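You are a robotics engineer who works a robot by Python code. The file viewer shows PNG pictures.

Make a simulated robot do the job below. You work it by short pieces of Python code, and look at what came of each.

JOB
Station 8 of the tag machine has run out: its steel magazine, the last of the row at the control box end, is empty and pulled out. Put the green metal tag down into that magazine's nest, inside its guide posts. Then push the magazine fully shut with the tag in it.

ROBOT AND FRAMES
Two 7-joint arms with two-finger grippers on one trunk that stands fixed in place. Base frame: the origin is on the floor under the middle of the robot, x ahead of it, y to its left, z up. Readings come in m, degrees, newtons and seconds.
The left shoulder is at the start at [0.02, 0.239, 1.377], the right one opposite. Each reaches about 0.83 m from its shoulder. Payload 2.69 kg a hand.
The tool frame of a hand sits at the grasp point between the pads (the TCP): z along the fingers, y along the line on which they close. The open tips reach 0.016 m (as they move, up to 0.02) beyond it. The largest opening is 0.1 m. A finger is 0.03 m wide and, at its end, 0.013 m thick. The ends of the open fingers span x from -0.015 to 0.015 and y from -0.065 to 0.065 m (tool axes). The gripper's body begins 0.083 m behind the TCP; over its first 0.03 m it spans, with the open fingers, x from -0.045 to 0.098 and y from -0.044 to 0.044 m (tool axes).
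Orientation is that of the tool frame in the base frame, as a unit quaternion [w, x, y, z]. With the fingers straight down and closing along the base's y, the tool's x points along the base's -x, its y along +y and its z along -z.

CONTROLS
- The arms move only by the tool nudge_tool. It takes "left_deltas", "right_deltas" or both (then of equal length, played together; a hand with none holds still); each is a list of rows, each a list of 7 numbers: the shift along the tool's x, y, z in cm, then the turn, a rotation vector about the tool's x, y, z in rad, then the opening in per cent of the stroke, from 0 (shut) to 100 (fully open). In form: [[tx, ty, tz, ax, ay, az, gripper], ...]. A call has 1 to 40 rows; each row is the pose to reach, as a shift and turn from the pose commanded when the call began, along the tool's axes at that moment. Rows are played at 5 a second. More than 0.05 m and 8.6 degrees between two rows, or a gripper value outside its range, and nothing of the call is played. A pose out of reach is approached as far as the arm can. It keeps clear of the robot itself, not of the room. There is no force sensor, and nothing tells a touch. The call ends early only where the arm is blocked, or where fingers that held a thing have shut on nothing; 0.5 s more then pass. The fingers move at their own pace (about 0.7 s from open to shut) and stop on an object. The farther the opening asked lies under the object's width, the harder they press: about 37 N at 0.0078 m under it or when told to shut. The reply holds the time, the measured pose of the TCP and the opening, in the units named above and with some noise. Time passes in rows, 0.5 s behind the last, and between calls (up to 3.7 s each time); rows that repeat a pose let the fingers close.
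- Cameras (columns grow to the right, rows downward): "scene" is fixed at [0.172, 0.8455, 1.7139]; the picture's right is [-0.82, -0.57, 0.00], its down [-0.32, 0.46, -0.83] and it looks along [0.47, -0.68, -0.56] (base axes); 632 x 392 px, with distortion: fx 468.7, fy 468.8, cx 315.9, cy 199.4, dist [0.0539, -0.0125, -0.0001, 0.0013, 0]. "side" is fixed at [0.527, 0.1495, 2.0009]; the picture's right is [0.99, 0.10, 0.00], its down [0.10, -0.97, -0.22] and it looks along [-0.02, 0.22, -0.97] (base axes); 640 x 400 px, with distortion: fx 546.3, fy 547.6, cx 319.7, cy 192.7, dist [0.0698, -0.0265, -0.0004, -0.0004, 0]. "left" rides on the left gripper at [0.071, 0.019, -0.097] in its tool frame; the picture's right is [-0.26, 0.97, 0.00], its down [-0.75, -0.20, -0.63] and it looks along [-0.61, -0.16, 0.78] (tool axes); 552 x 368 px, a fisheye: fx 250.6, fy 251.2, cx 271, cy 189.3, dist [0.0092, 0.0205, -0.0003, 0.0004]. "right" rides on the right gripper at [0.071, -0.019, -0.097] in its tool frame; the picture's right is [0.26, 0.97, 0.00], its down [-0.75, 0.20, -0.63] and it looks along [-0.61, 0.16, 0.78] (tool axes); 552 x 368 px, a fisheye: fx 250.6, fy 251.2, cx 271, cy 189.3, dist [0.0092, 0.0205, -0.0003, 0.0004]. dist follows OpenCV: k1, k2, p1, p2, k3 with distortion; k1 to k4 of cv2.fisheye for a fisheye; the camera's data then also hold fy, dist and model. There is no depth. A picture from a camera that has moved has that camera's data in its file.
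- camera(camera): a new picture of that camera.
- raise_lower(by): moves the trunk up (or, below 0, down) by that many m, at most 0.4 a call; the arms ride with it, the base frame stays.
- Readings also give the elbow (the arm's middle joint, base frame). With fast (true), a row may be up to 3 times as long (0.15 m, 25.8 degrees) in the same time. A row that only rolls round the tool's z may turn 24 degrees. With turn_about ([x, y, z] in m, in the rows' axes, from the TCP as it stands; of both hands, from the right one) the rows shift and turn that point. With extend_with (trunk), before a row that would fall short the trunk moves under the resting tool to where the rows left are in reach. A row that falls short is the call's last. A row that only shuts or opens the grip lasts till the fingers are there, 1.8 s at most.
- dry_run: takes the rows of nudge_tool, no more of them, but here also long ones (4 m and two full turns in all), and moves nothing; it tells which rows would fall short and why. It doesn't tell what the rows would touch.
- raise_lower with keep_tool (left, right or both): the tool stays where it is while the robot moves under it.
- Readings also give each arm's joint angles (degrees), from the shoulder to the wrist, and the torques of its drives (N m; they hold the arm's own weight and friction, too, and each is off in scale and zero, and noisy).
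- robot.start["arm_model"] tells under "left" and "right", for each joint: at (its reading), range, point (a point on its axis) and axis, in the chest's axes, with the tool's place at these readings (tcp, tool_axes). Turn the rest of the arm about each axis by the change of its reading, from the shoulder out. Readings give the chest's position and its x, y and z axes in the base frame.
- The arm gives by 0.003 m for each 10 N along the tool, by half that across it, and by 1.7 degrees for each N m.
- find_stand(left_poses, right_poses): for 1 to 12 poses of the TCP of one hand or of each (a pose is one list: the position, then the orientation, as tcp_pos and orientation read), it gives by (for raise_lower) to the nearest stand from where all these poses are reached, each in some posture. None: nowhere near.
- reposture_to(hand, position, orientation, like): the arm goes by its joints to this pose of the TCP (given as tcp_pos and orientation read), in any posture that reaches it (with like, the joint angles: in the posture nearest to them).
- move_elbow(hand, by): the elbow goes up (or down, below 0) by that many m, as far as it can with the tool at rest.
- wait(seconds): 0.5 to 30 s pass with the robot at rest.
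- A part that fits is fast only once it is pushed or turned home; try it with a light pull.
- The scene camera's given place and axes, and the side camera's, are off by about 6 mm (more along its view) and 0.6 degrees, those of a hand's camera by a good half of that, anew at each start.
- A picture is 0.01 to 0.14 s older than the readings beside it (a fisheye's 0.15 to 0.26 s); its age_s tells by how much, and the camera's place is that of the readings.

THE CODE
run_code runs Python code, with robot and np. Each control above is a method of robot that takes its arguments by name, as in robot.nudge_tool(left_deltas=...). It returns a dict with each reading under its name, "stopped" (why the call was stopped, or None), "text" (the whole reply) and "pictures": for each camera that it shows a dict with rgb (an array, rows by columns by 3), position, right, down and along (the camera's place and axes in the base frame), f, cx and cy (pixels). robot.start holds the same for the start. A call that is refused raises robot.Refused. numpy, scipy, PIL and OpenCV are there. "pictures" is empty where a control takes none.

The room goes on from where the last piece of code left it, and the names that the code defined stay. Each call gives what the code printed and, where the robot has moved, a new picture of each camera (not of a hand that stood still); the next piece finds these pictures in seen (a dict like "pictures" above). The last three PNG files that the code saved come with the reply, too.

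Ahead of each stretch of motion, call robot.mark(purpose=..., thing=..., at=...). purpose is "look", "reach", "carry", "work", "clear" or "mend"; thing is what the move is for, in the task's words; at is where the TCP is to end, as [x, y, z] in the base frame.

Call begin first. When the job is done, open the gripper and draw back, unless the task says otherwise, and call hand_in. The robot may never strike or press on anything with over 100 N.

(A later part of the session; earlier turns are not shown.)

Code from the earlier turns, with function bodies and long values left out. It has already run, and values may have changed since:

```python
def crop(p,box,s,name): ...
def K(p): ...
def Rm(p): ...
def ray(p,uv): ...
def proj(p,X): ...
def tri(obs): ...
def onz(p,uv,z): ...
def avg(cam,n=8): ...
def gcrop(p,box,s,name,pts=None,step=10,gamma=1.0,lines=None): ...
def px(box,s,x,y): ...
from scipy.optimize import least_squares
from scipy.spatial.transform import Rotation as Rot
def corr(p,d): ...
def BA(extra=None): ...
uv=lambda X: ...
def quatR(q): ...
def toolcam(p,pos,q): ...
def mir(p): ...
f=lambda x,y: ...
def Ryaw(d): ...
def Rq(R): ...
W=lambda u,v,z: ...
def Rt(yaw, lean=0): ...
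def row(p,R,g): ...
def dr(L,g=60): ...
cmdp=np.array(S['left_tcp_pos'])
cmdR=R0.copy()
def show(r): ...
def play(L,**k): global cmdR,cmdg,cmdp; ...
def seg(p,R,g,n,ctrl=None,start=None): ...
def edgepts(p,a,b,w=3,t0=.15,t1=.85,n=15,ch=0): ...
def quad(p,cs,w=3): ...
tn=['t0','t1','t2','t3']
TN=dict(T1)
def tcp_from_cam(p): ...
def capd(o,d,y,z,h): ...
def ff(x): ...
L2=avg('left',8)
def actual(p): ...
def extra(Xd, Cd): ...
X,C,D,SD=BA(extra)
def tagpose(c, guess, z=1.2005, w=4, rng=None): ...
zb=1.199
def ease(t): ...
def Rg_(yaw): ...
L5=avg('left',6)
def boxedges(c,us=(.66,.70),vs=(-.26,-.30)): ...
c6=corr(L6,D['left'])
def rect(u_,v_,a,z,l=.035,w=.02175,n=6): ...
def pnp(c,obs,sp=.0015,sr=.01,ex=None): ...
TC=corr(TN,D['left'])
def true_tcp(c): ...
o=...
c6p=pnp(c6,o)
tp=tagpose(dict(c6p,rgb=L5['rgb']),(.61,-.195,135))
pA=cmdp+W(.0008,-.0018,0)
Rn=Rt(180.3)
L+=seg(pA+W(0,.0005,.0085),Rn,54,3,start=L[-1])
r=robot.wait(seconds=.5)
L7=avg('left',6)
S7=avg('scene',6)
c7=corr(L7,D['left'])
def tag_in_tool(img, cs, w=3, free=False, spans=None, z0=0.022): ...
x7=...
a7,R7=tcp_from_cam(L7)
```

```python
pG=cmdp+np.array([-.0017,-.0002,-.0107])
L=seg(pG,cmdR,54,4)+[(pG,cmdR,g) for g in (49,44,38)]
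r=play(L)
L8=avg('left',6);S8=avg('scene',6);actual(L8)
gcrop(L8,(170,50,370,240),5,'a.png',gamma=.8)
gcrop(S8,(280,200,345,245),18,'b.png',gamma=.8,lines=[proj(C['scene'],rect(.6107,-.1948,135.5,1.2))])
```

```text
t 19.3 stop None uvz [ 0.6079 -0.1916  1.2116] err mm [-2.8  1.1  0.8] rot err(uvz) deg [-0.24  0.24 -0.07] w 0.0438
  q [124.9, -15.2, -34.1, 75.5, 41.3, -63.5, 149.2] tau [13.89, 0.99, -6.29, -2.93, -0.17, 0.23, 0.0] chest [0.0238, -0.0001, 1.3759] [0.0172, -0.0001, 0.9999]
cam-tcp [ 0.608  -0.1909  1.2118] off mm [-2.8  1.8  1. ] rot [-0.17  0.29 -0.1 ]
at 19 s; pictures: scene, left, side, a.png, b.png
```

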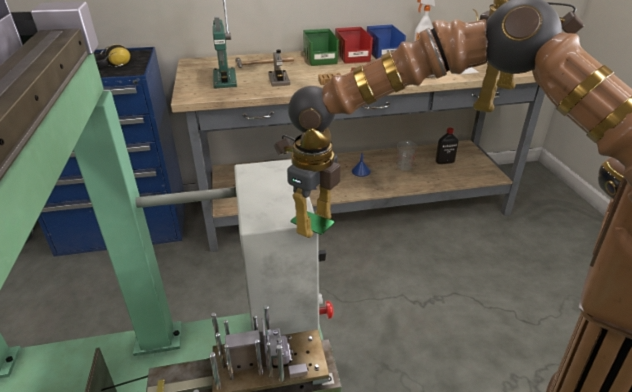

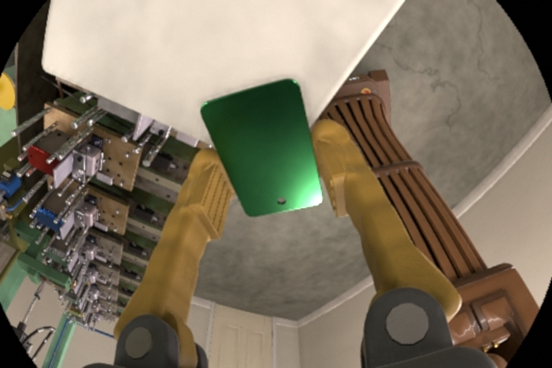

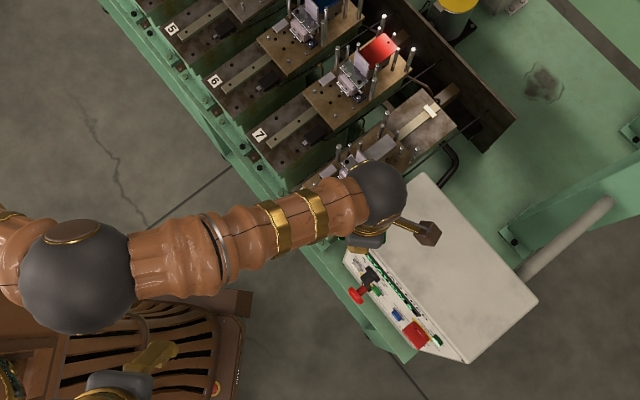

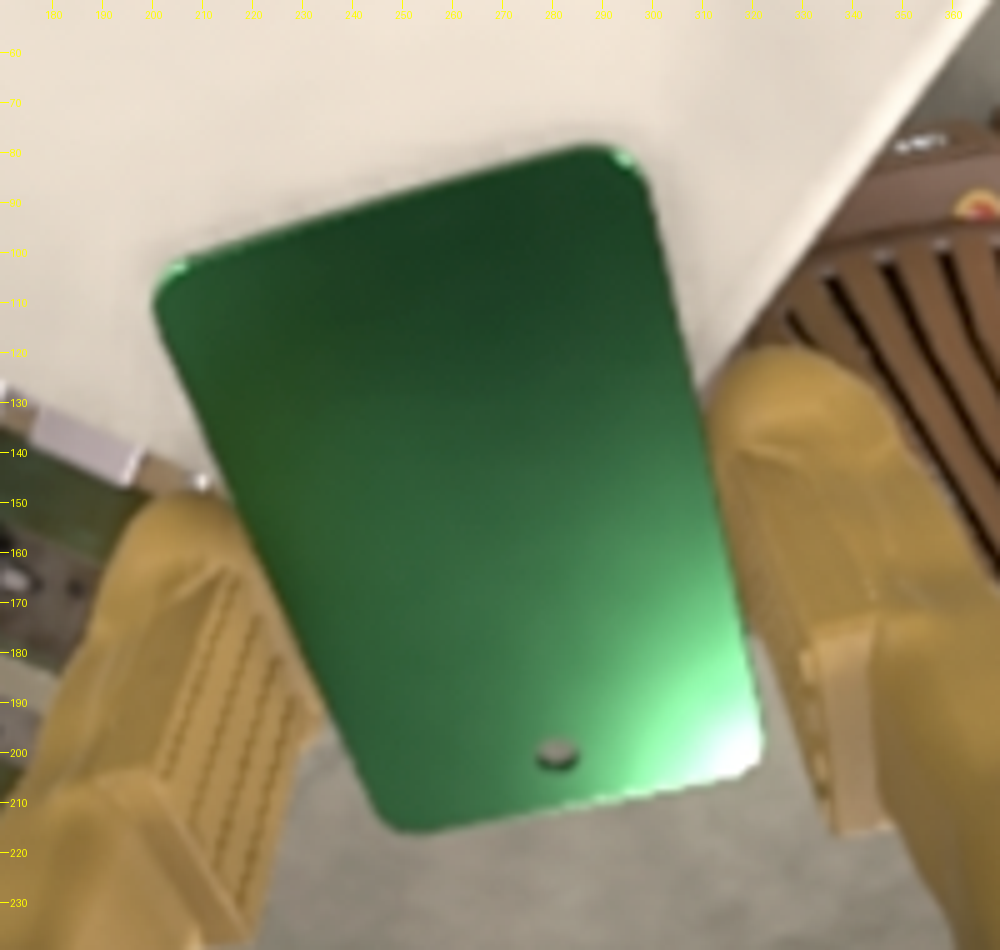

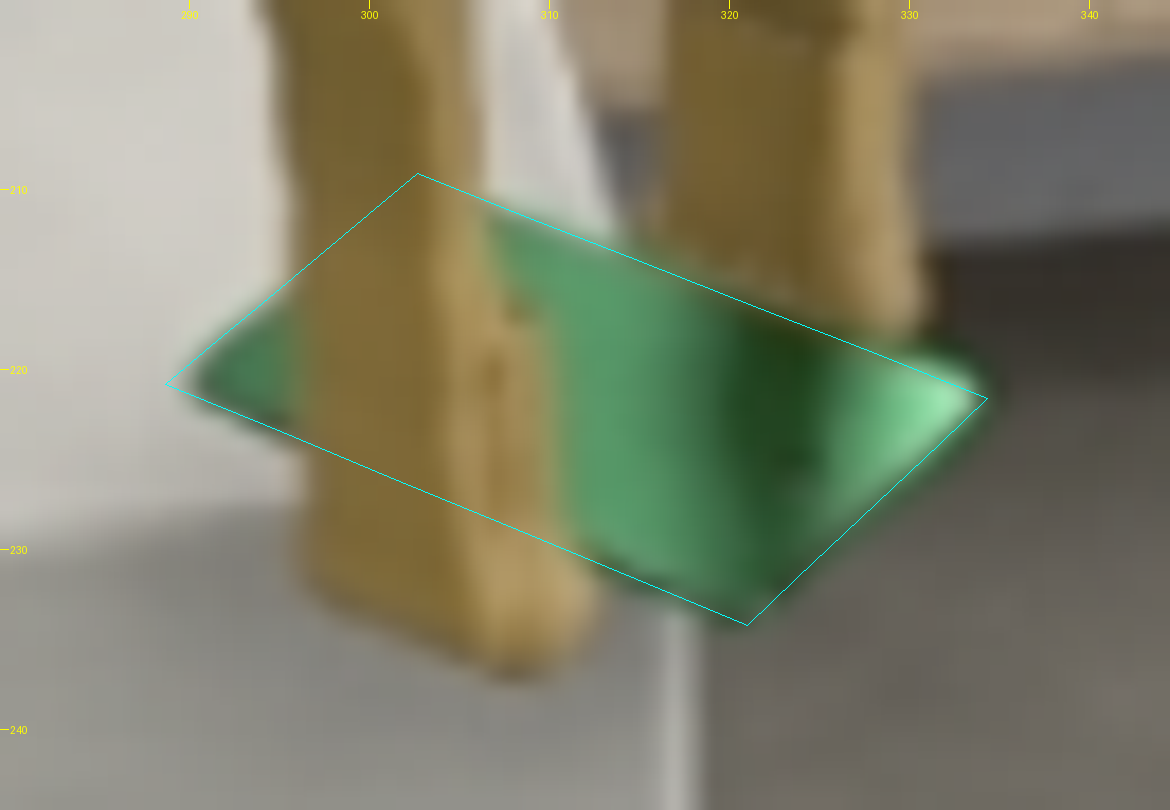

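```python
cs8=[px((170,50),5,*q) for q in [(388,840),(770,768),(640,128),(140,277)]];sp8=[(.1,.35),(.15,.3),(.15,.85),(.1,.35)]
x8=tag_in_tool(L8['rgb'],cs8,spans=[(.1,.35),(.4,.9),(.15,.85),(.1,.9)],z0=.011)
robot.mark(purpose='carry',thing='green metal tag to the nest of magazine 8',at=list(W(.760,-.0893,1.056)))
r=play(seg(cmdp+[0,0,.025],cmdR,38,5))
L9=avg('left',6);S9=avg('scene',6);actual(L9)
x9=tag_in_tool(L9['rgb'],cs8,spans=[(.1,.35),(.4,.9),(.15,.85),(.1,.9)],z0=.011,free=True)
gcrop(L9,(170,50,370,240),5,'a.png',gamma=.8)
gcrop(S9,(280,190,345,240),18,'b.png',gamma=.8)
```

```text
tag in tool mm [ 4.56 -0.16 11.63] deg [ 0.09  0.57 -0.31] med res 0.38834269581804537
t 20.8 stop None uvz [ 0.6081 -0.1905  1.2378] err mm [-2.6  2.2  2. ] rot err(uvz) deg [-0.16  0.32  0.04] w 0.0438
  q [127.1, -15.3, -34.8, 74.7, 40.2, -66.4, 149.9] tau [14.1, 0.72, -5.66, -2.82, -0.03, -0.02, -0.06] chest [0.024, 0.0001, 1.3759] [0.0174, 0.0, 0.9998]
cam-tcp [ 0.6085 -0.1907  1.2369] off mm [-2.2  1.9  1.1] rot [-0.15  0.3  -0.02]
tag in tool mm [ 4.34 -0.14 11.99] deg [ 1.41  0.78 -0.21] med res 0.20320504511779464
at 21 s; pictures: scene, left, side, a.png, b.png
```

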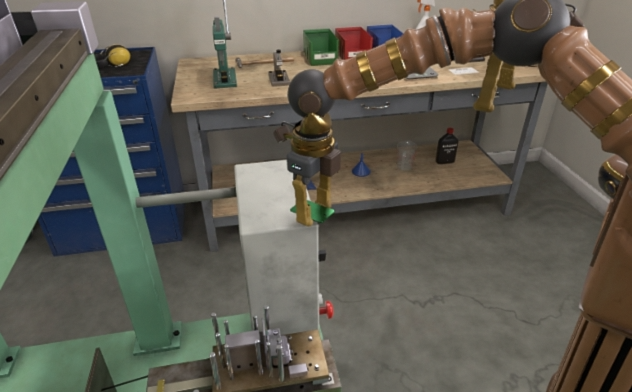

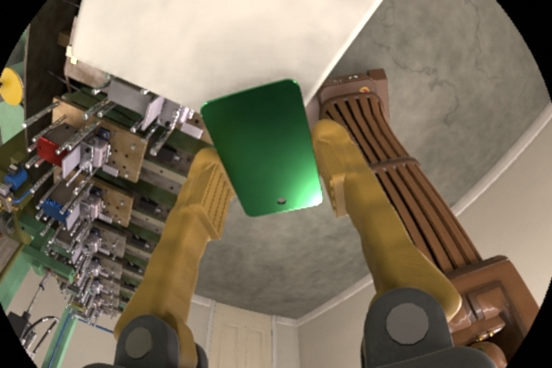

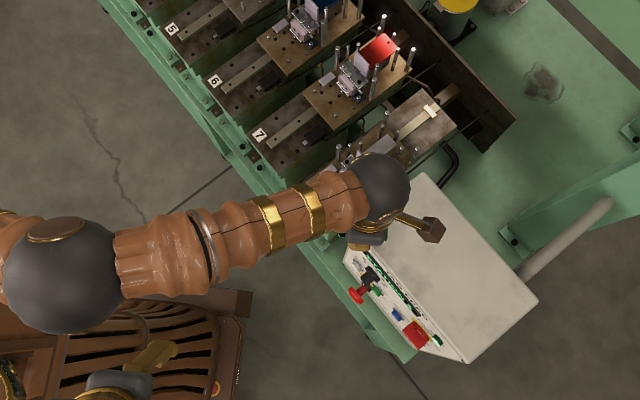

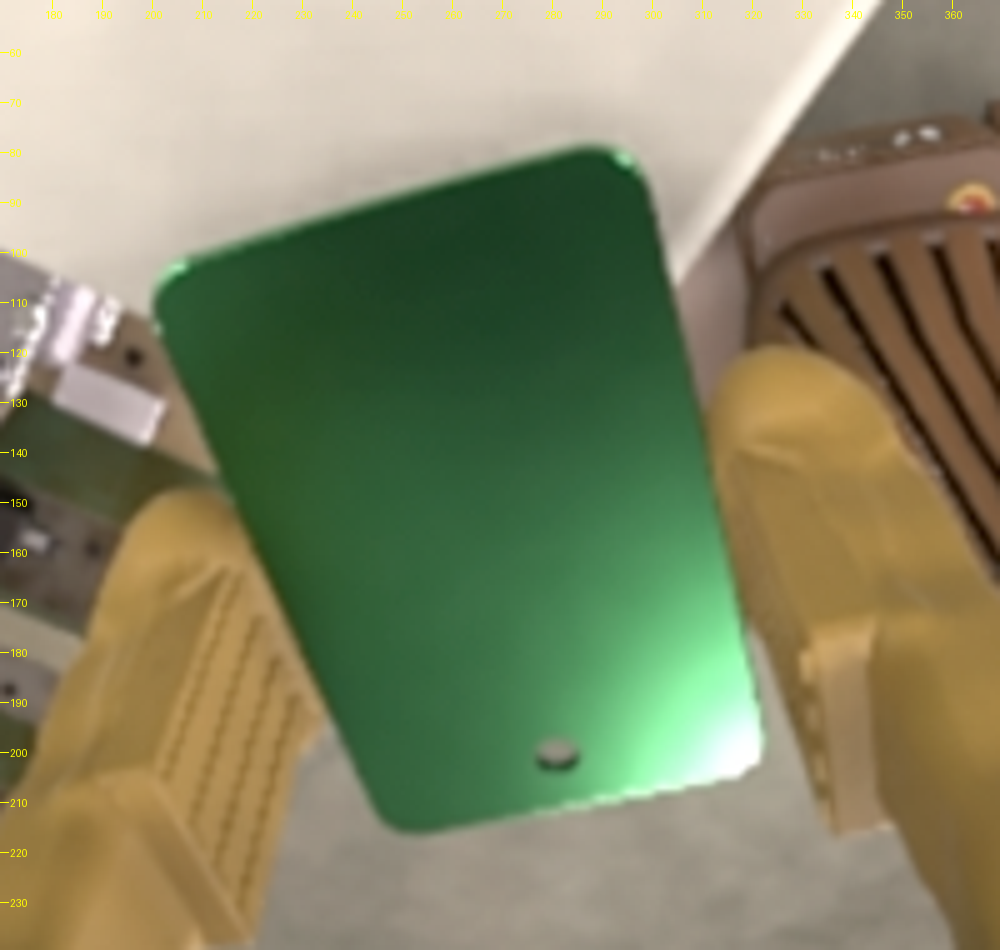

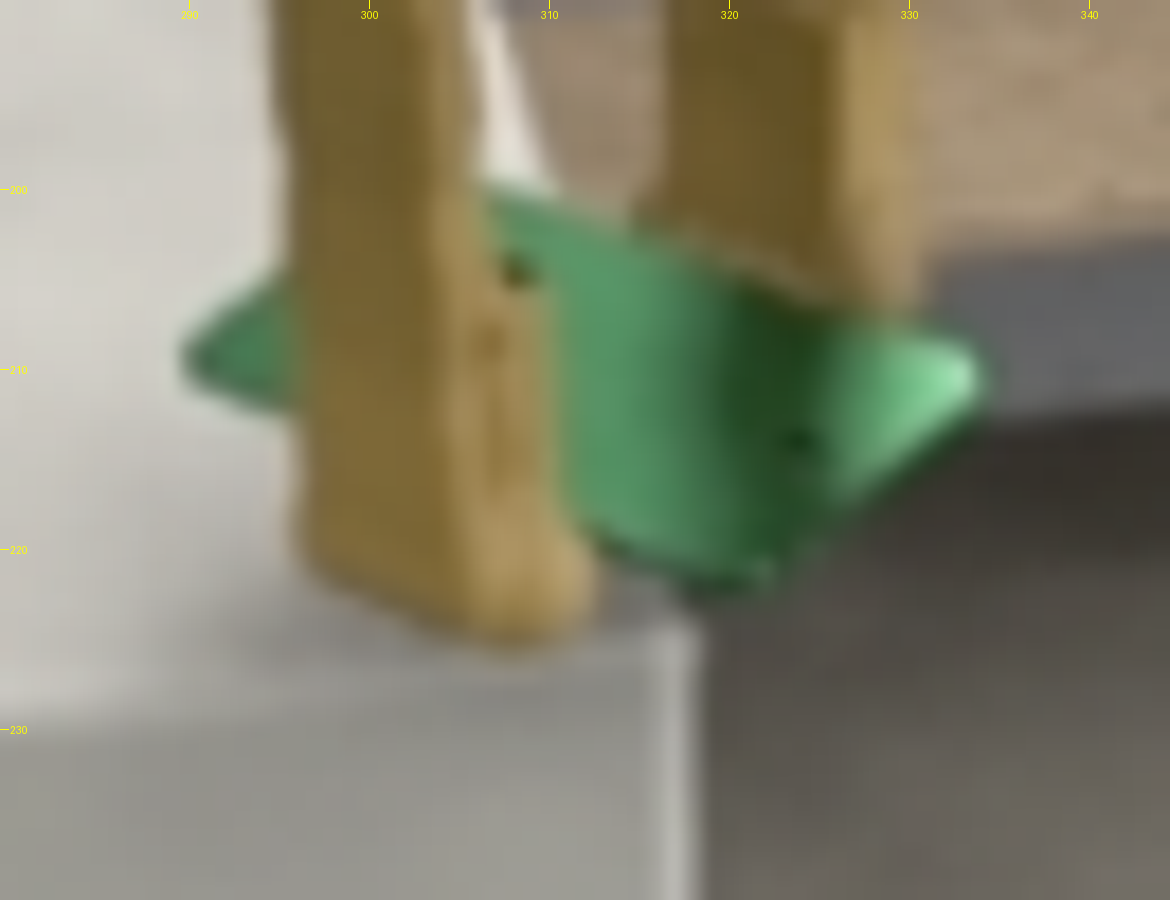

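```python
def ease(t): return .2*t+.8*(3*t*t-2*t**3)
RN=Rt(45,2)
L=seg(W(.763,-.091,1.215),RN,38,24,ctrl=[W(.68,-.12,1.245)])
t=robot.dry_run(left_deltas=[row(*x) for x in L])['text'];print(t)
print(robot.dry_run(left_deltas=[row(W(.769,-.091,1.176),RN,38)])['text'])
if 'every row' in t:
    r=play(L)
    pa=np.array(r['left_tcp_pos'])
    if r['stopped'] is None and r['left_width']>.042:
        r=robot.raise_lower(by=-.118);cmdp=cmdp+[0,0,-.118];show(r)
        L10=avg('left',6);S10=avg('scene',6);actual(L10)
        c10=corr(L10,D['left'])
        gcrop(L10,(160,20,380,260),5,'a.png',gamma=.8,pts=proj(c10,[X[n] for n in X if n not in tn]))
        gcrop(S10,(195,280,295,370),12,'b.png',gamma=.8)
```

```text
every row is in reach
every row is in reach
t 26.7 stop None uvz [ 0.7603 -0.0908  1.2156] err mm [-2.7  0.2  0.6] rot err(uvz) deg [-0.    0.51  0.28] w 0.0438
  q [116.1, 18.6, -15.5, 41.0, 6.1, -71.7, 20.2] tau [14.82, -3.85, -0.91, -3.76, -0.03, 0.09, -0.01] chest [0.0239, 0.0001, 1.3759] [0.0173, 0.0, 0.9999]
t 28.9 stop None uvz [ 0.76   -0.0901  1.0973] err mm [-3.   0.9  0.3] rot err(uvz) deg [-0.02  0.77  0.18] w 0.0438
  q [115.1, 17.9, -17.4, 39.5, 8.9, -72.6, 19.4] tau [15.1, -3.51, -1.16, -3.51, -0.02, 0.09, -0.01] chest [0.0217, 0.0006, 1.2588] [0.0173, 0.0001, 0.9999]
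cam-tcp [ 0.7606 -0.0888  1.0972] off mm [-2.4  2.2  0.2] rot [-0.08  0.72  0.08]
at 29 s; pictures: scene, right, left, side, a.png, b.png
```

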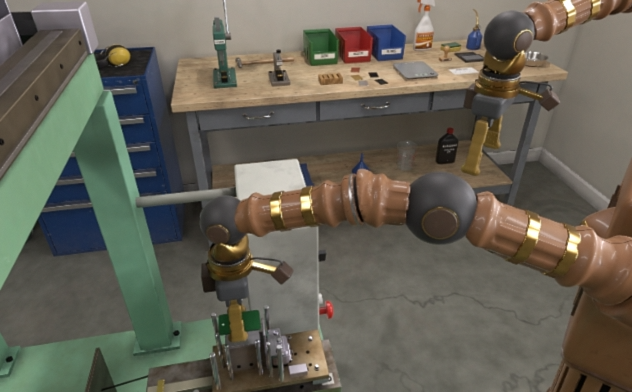

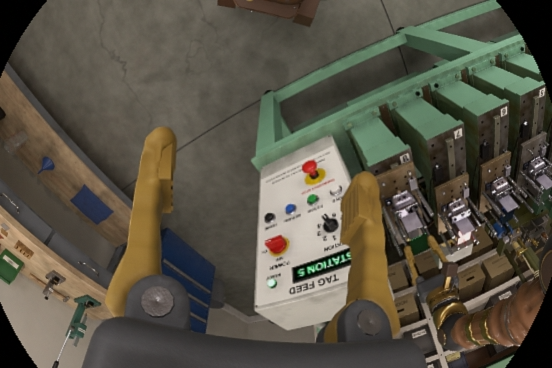

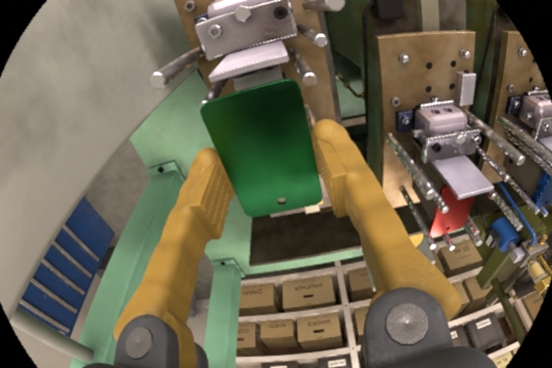

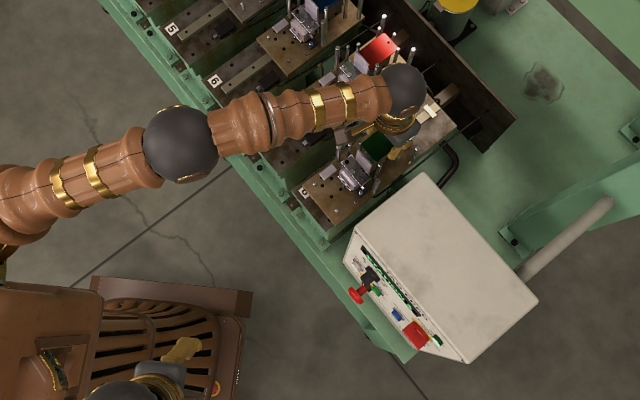

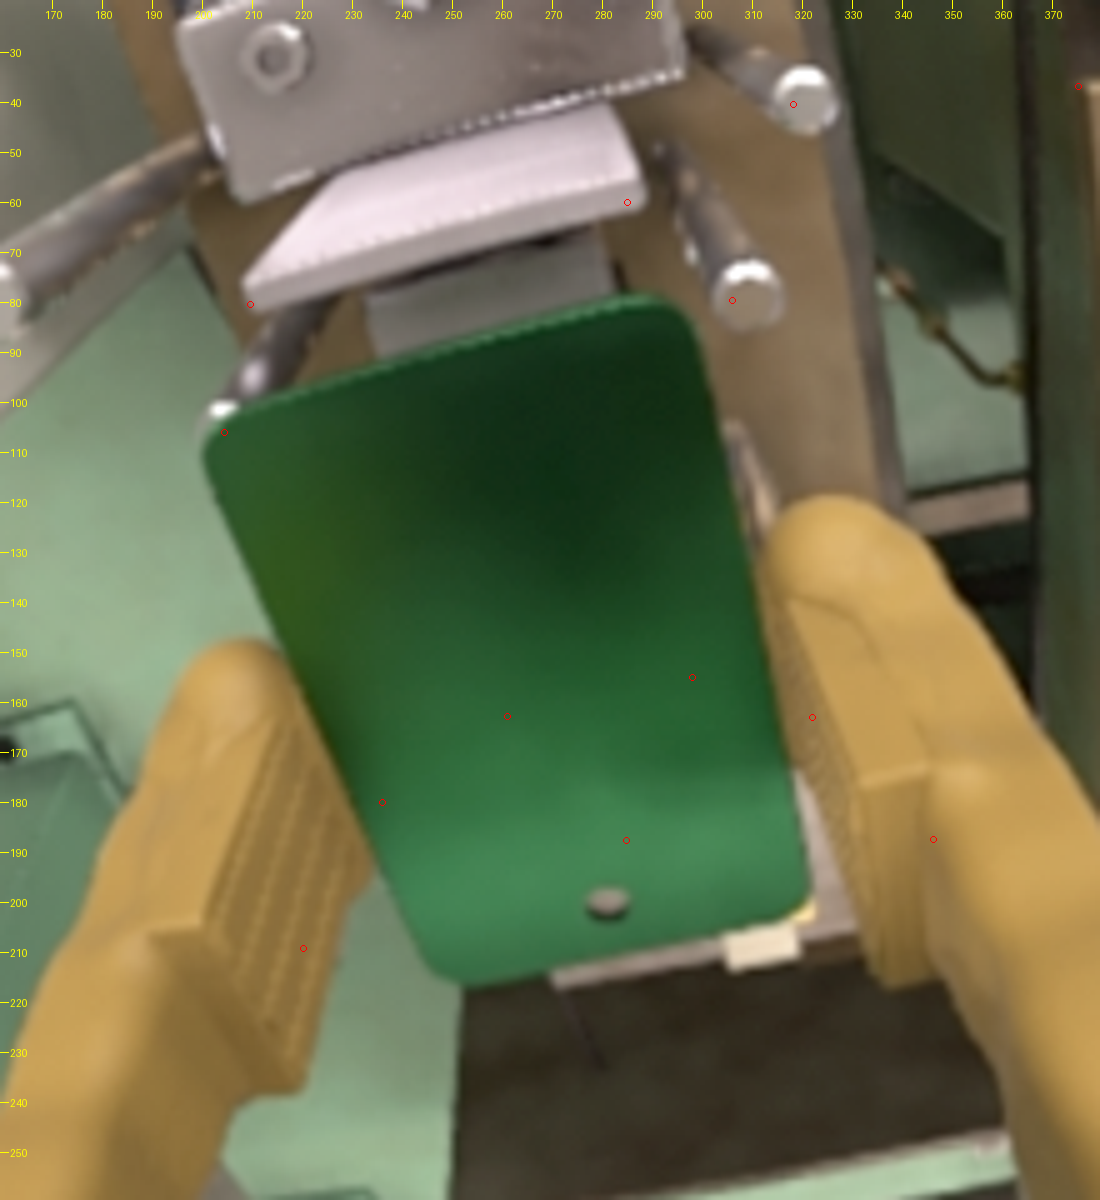

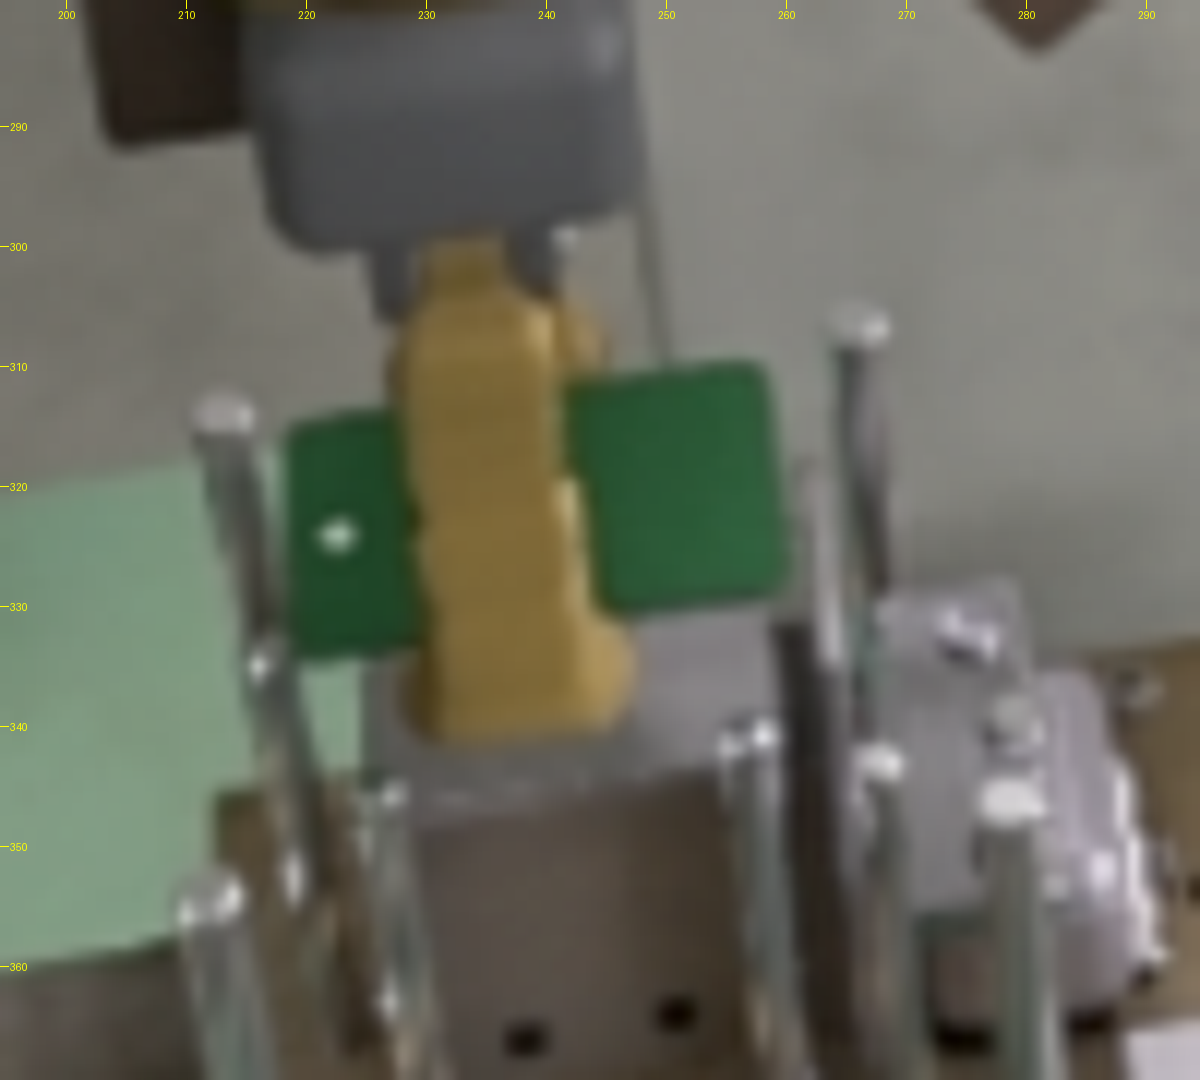

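```python
D10=avg('side',6)
gcrop(L10,(140,0,360,125),6,'a.png',gamma=1,pts=proj(c10,[X[n] for n in X if n not in tn]))
gcrop(L10,(365,0,500,130),8,'b.png',gamma=.8,pts=proj(c10,[X[n] for n in X if n not in tn]))
gcrop(D10,(330,105,425,190),12,'c.png',gamma=.55,pts=proj(C['side'],[X[n] for n in X if n not in tn]))
```

```text
at 29 s; pictures: a.png, b.png, c.png
```

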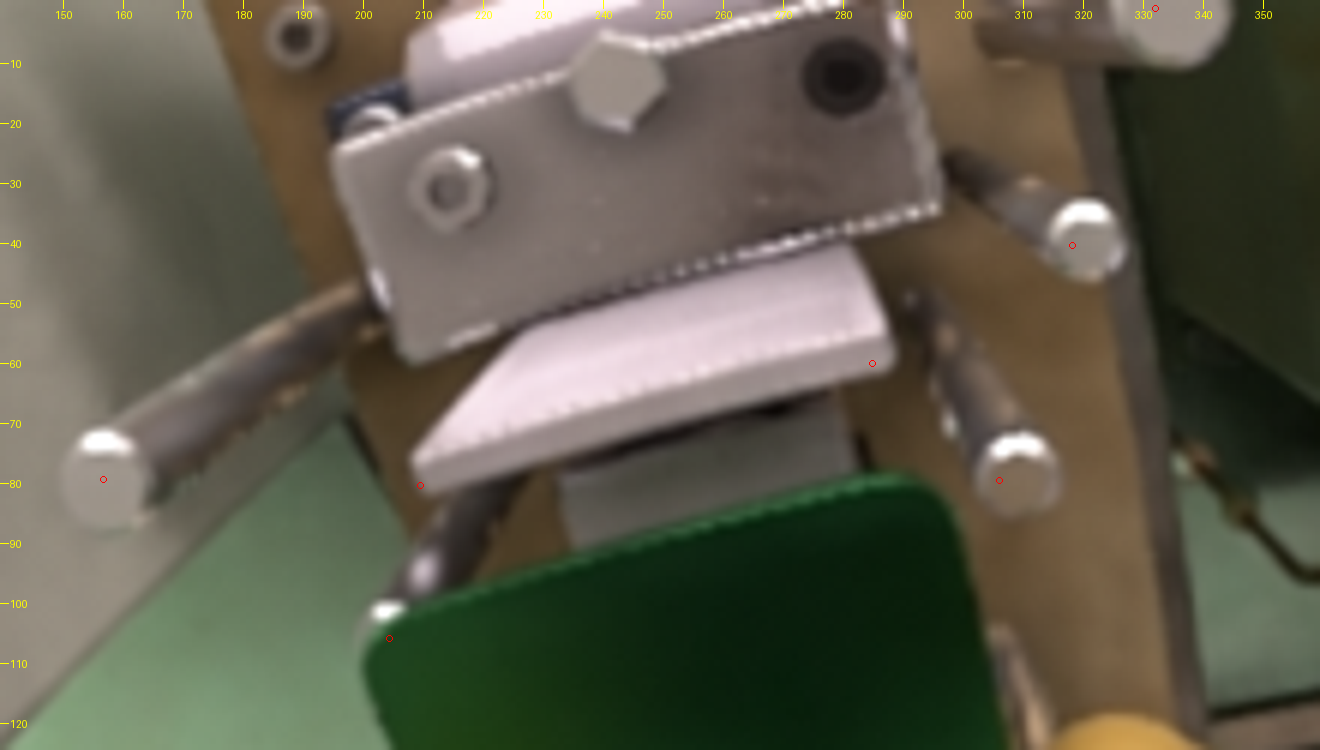

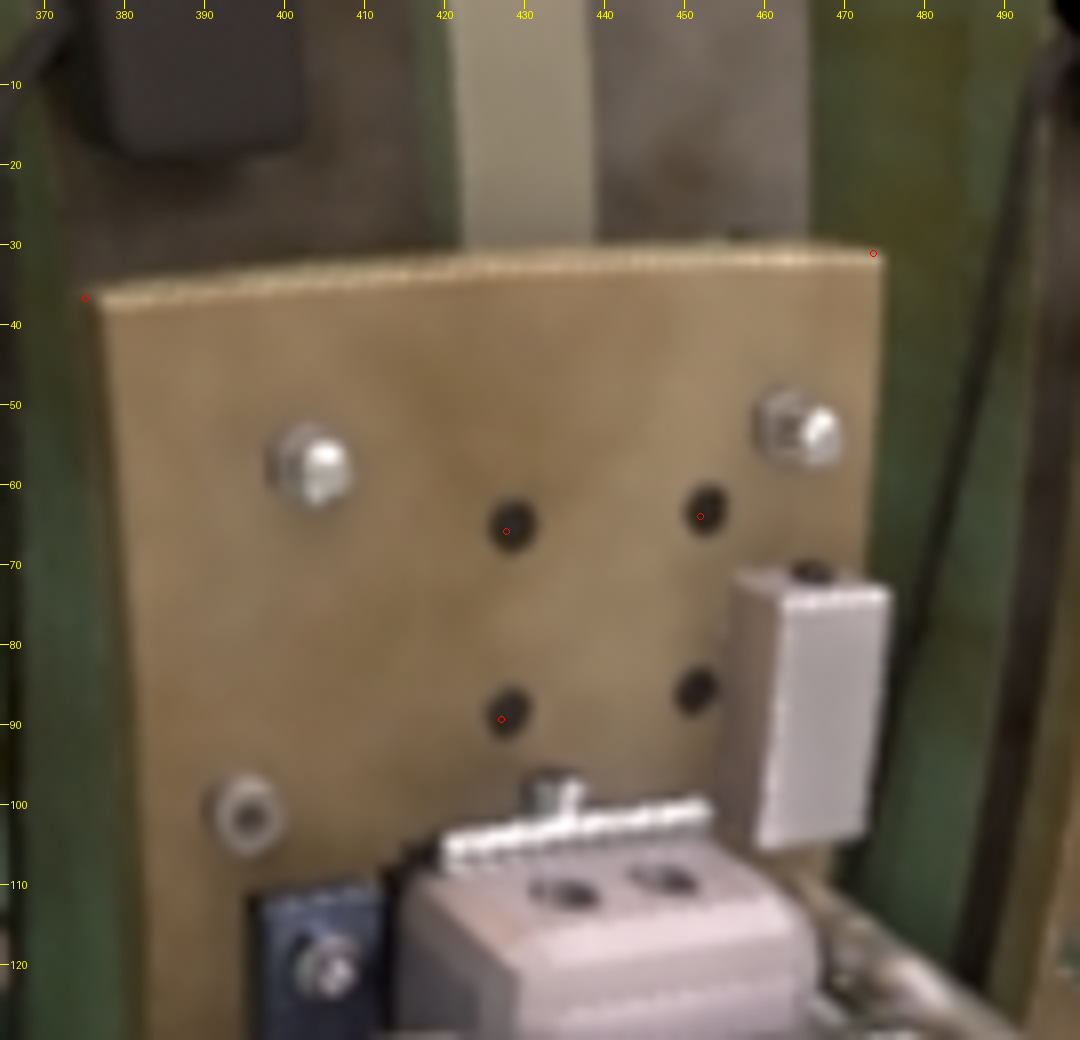

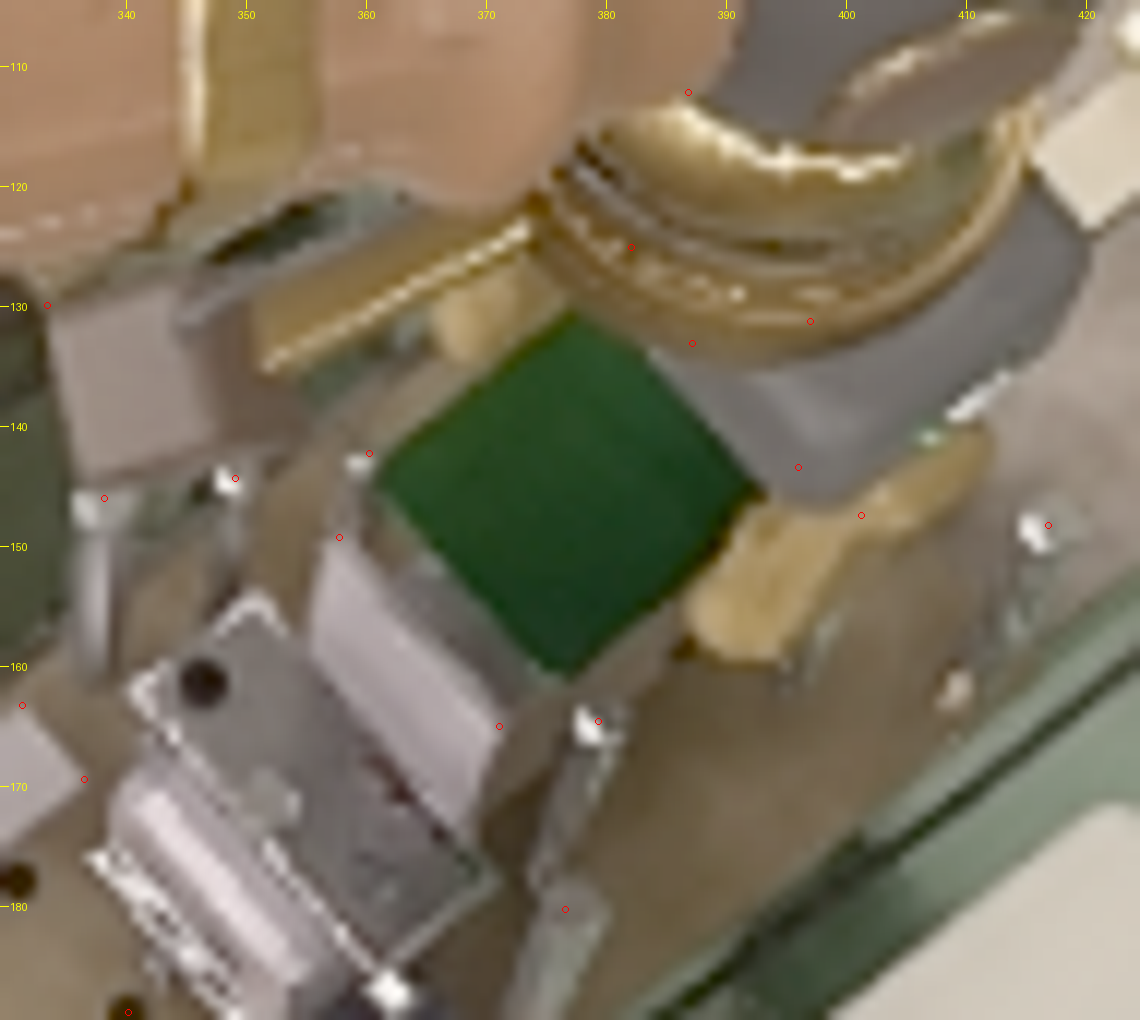

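```python
f=lambda x,y:px((140,0),6,x,y)
o={'pL1':f(1018,477),'pL0':f(1088,241),'TR1':f(105,482),'pR1':f(393,643),'7h1':px((365,0),8,512,527),'7h2':px((365,0),8,706,510),'7h3':px((365,0),8,508,714)}
c10p=pnp(c10,o,sp=.0015,sr=.004)
xt=tag_in_tool(L10['rgb'],cs8,spans=[(.6,.85),(.05,.2),(.15,.85),(.1,.9)],z0=.011,free=True)
xt=np.array([.0044,-.0001,.0119,0,0,-.003])
for c in (c10,c10p):
    p,R=true_tcp(c)
    print(' tag c',uv(p+R@xt[:3]),'near end',uv(p+R@(xt[:3]+[.035,0,0])),'far end',uv(p+R@(xt[:3]-[.035,0,0])))
    for z in (1.063,1.0655):
        print(' z',z,{n:uv(onz(c,f(*q),z))[:2].round(4).tolist() for n,q in dict(wRi=(421,502),wLi=(896,372),wRo=(410,462),wLo=(888,333),pL1=(1018,477),pL1a=(976,485),pL1b=(1061,470),pR1out=(356,645)).items()})
    print(' block',uv(onz(c,f(556,474),1.043)),uv(onz(c,f(838,394),1.043)))
print('side tag',[uv(onz(C['side'],px((330,105),12,*q),1.084)) for q in [(362,478),(553,694)]])
print('scene hole',uv(onz(C['scene'],px((195,280),12,338,535),1.0858)))
```

```text
pnp [-0.0016 -0.0005  0.0015  0.0007  0.0025  0.0066] res {'pL1': [-0.7, 0.4], 'pL0': [-0.1, 0.0], 'TR1': [-0.0, -0.2], 'pR1': [0.4, -0.2], '7h1': [0.2, -0.1], '7h2': [0.1, 0.1], '7h3': [0.1, 0.0]}
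tag in tool mm [ 4.62  0.38 10.56] deg [1.71 2.13 0.59] med res 0.3142646816046112
true tcp [ 0.7606 -0.0888  1.0972] off [-2.4  2.2  0.2] rot [-0.08  0.72  0.08] tips mid [ 0.7609 -0.0888  1.0837]
 tag c [ 0.7564 -0.0889  1.0852] near end [ 0.7214 -0.089   1.0845] far end [ 0.7914 -0.0889  1.086 ]
 z 1.063 {'wRi': [0.719, -0.1089], 'wLi': [0.7192, -0.0688], 'wRo': [0.7155, -0.1085], 'wLo': [0.7159, -0.0687], 'pL1': [0.73, -0.0611], 'pL1a': [0.7299, -0.0646], 'pL1b': [0.7302, -0.0575], 'pR1out': [0.7293, -0.1191]}
 z 1.0655 {'wRi': [0.7185, -0.1081], 'wLi': [0.7187, -0.0689], 'wRo': [0.715, -0.1077], 'wLo': [0.7155, -0.0688], 'pL1': [0.7293, -0.0613], 'pL1a': [0.7292, -0.0648], 'pL1b': [0.7294, -0.0578], 'pR1out': [0.7286, -0.1181]}
 block [ 0.7245 -0.1016  1.043 ] [ 0.7242 -0.0741  1.043 ]
true tcp [ 0.7607 -0.0902  1.0957] off [-2.3  0.8 -1.3] rot [ 0.27  0.67 -0.12] tips mid [ 0.761  -0.0901  1.0822]
 tag c [ 0.7566 -0.0902  1.0837] near end [ 0.7216 -0.0901  1.0829] far end [ 0.7916 -0.0903  1.0846]
 z 1.063 {'wRi': [0.7188, -0.1094], 'wLi': [0.7191, -0.0699], 'wRo': [0.7153, -0.109], 'wLo': [0.7159, -0.0697], 'pL1': [0.7299, -0.0623], 'pL1a': [0.7298, -0.0658], 'pL1b': [0.73, -0.0587], 'pR1out': [0.7289, -0.1194]}
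 z 1.0655 {'wRi': [0.7183, -0.1086], 'wLi': [0.7186, -0.0699], 'wRo': [0.7148, -0.1083], 'wLo': [0.7154, -0.0698], 'pL1': [0.7291, -0.0625], 'pL1a': [0.729, -0.0659], 'pL1b': [0.7293, -0.059], 'pR1out': [0.7282, -0.1185]}
 block [ 0.7243 -0.1022  1.043 ] [ 0.7241 -0.075   1.043 ]
side tag [array([ 0.7211, -0.0693,  1.084 ]), array([ 0.7216, -0.1119,  1.084 ])]
scene hole [ 0.7838 -0.0888  1.0858]
at 29 s; pictures: none, as the robot has not moved
```

```python
def ease(t): return 3*t*t-2*t**3
r=play(seg(cmdp+W(-.001,.0008,-.0165),cmdR,38,6))
L11=avg('left',6);S11=avg('scene',6);D11=avg('side',6);actual(L11)
c11=corr(L11,D['left'])
gcrop(L11,(140,0,360,150),6,'a.png',gamma=1,pts=proj(c11,[X[n] for n in X if n not in tn]))
gcrop(S11,(200,300,285,365),14,'b.png',gamma=.8)
gcrop(D11,(345,120,410,180),16,'c.png',gamma=.55)
```

```text
t 30.7 stop None uvz [ 0.7586 -0.089   1.08  ] err mm [-3.4  1.2 -0.5] rot err(uvz) deg [-0.06  0.66  0.18] w 0.0438
  q [114.3, 17.9, -17.1, 41.4, 9.0, -69.9, 19.2] tau [14.91, -3.24, -1.28, -3.64, -0.06, 0.06, -0.05] chest [0.0217, 0.0006, 1.2587] [0.0174, 0.0001, 0.9998]
cam-tcp [ 0.7584 -0.0884  1.0808] off mm [-3.6  1.8  0.3] rot [-0.22  0.66  0.28]
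at 31 s; pictures: scene, left, side, a.png, b.png, c.png
```

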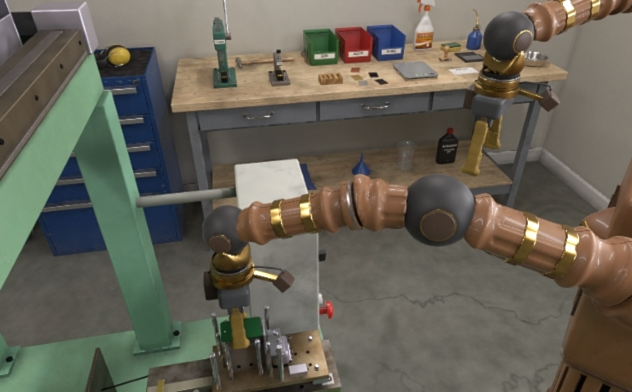

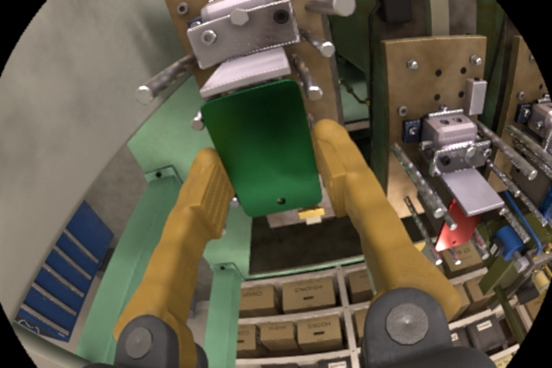

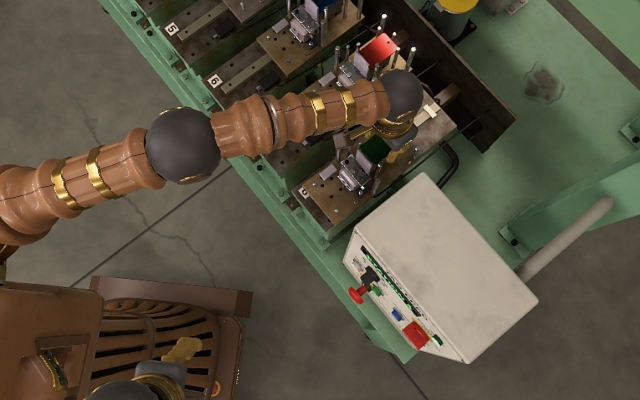

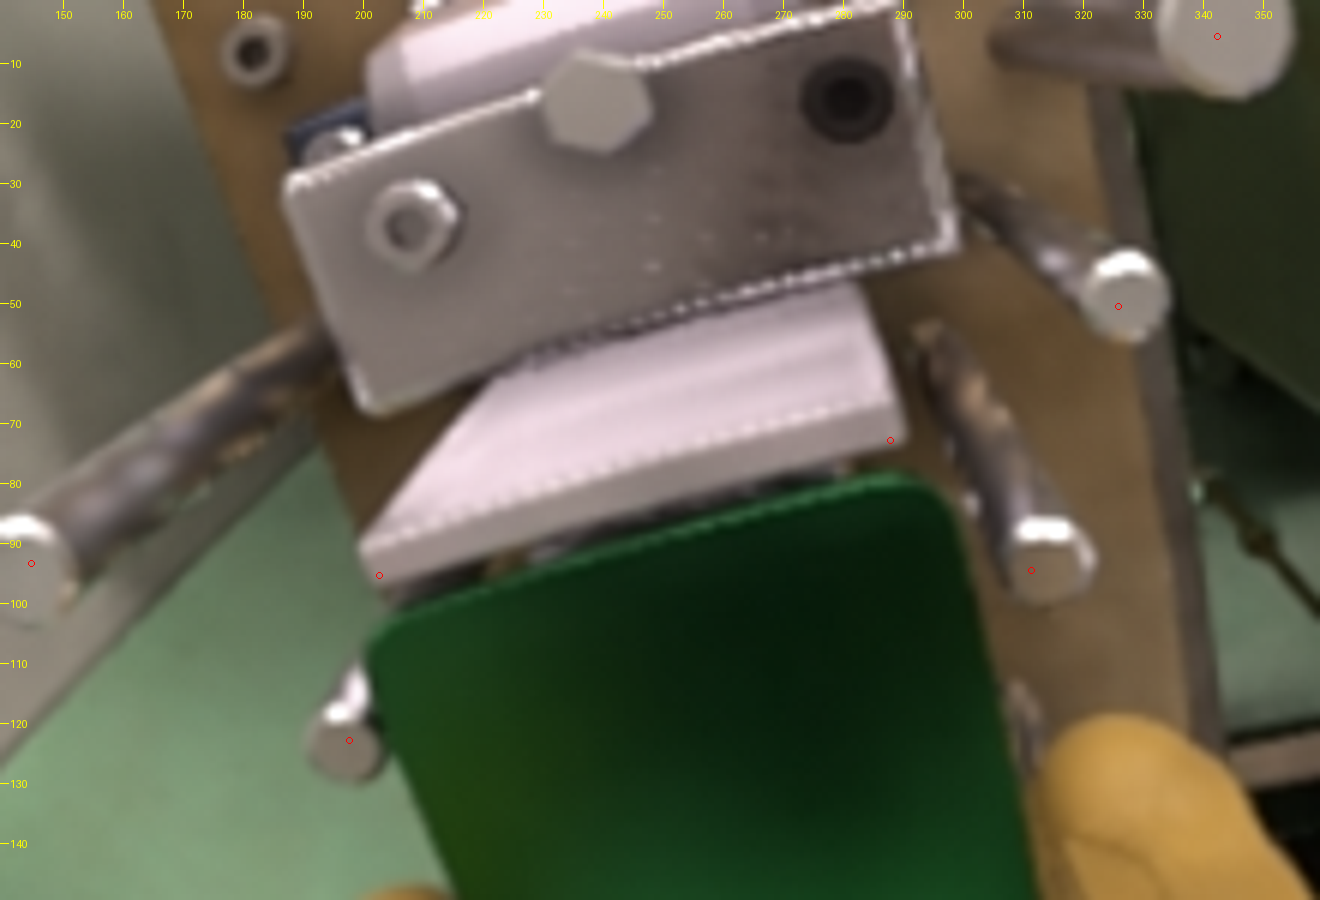

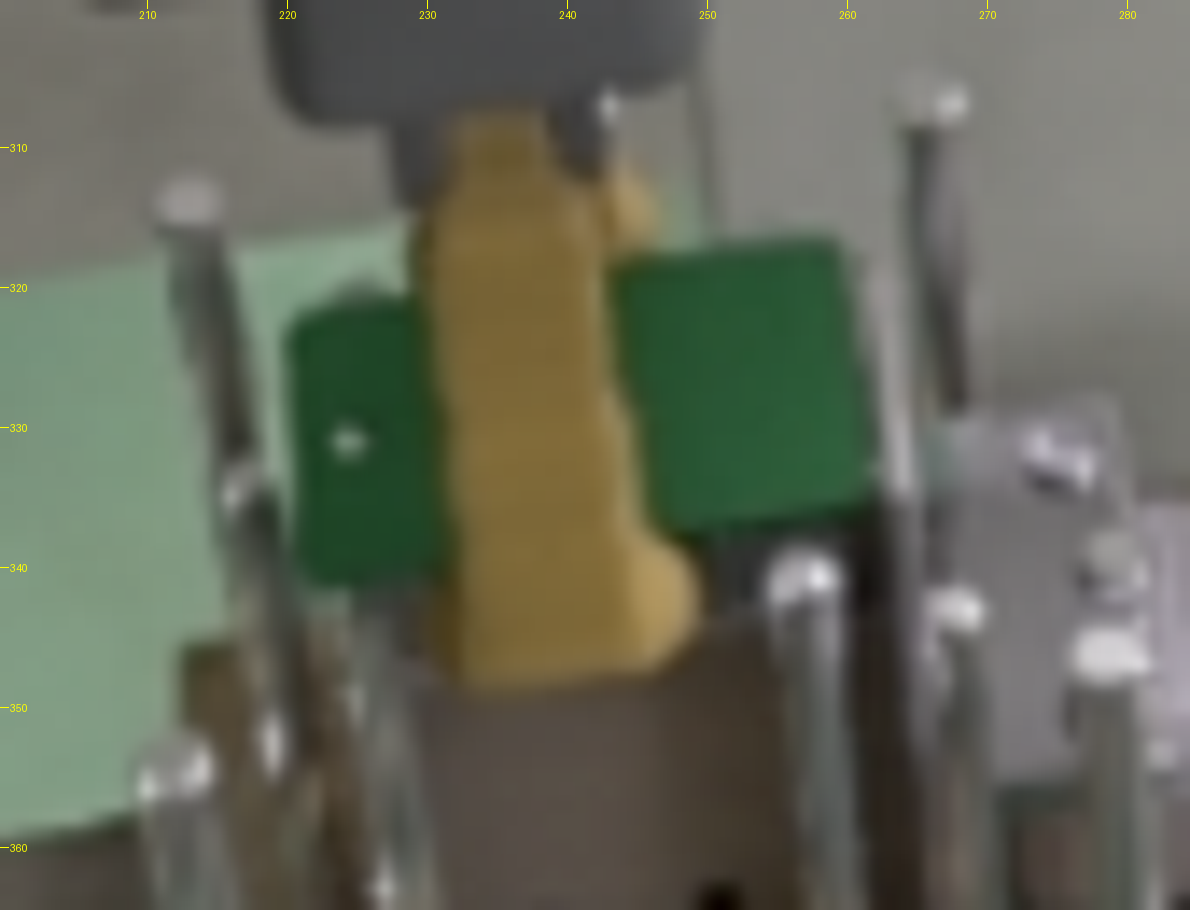

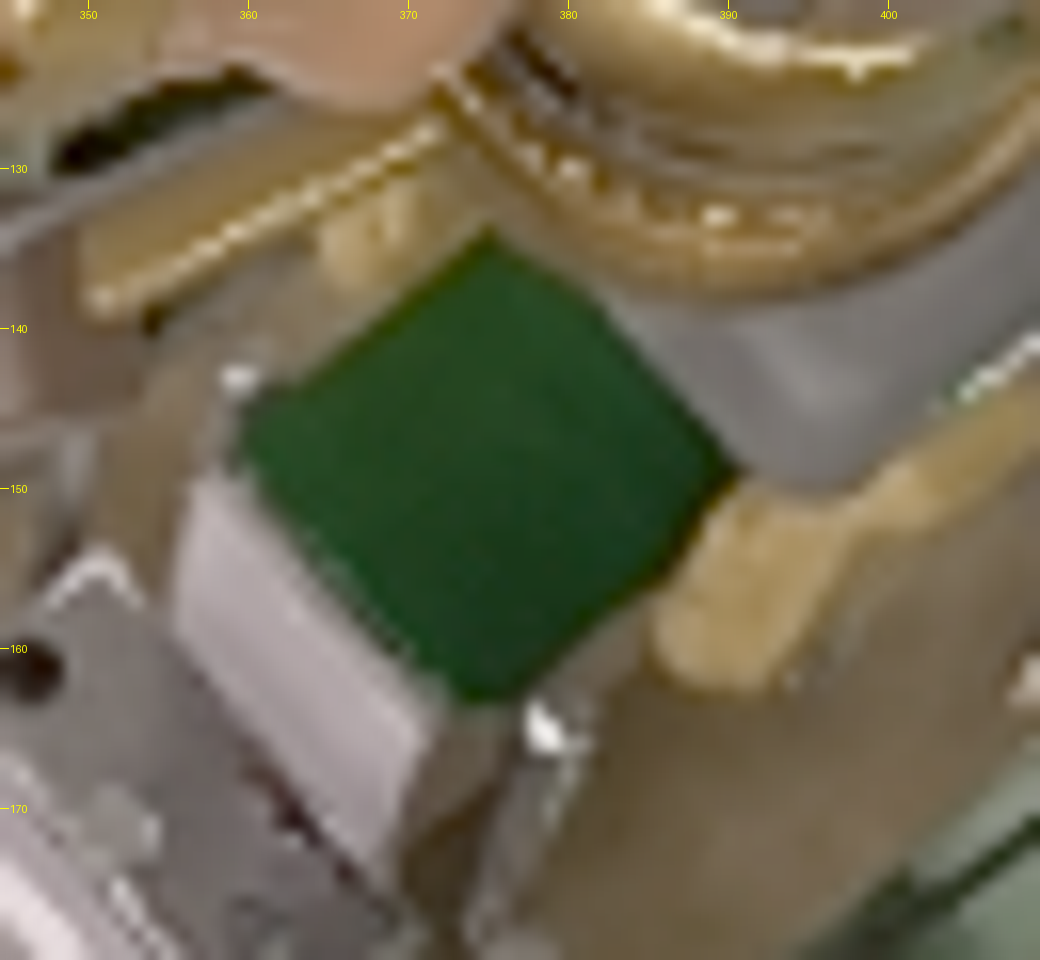

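```python
p,R=true_tcp(c11)
print(' tag c',uv(p+R@xt[:3]),'near end',uv(p+R@(xt[:3]+[.035,0,0])),'far end',uv(p+R@(xt[:3]-[.035,0,0])))
for z in (1.063,1.0645,1.066):
    print(' z',z,{n:uv(onz(c11,f(*q),z))[:2].round(4).tolist() for n,q in dict(wRi=(377,594),wLi=(908,440),pL1=(1051,561),pR1=(346,742),tagedge=(640,537)).items()})
gcrop(L11,(215,165,345,230),9,'a.png',gamma=.8,pts=proj(c11,[X[n] for n in X if n not in tn]))
print('scene hole',uv(onz(C['scene'],px((200,300),14,349,441),1.0685)))
```

```text
true tcp [ 0.7584 -0.0884  1.0808] off [-3.6  1.8  0.3] rot [-0.22  0.66  0.28] tips mid [ 0.7587 -0.0885  1.0673]
 tag c [ 0.7543 -0.0886  1.0688] near end [ 0.7193 -0.0888  1.0679] far end [ 0.7893 -0.0884  1.0696]
 z 1.063 {'wRi': [0.7191, -0.1093], 'wLi': [0.7185, -0.0693], 'pL1': [0.7296, -0.0611], 'pR1': [0.7298, -0.1163], 'tagedge': [0.7207, -0.0893]}
 z 1.0645 {'wRi': [0.7187, -0.1087], 'wLi': [0.7181, -0.0693], 'pL1': [0.729, -0.0613], 'pR1': [0.7292, -0.1157], 'tagedge': [0.7203, -0.089]}
 z 1.066 {'wRi': [0.7184, -0.1082], 'wLi': [0.7177, -0.0693], 'pL1': [0.7285, -0.0614], 'pR1': [0.7287, -0.115], 'tagedge': [0.7199, -0.0888]}
scene hole [ 0.7829 -0.0885  1.0685]
at 31 s; pictures: a.png
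```

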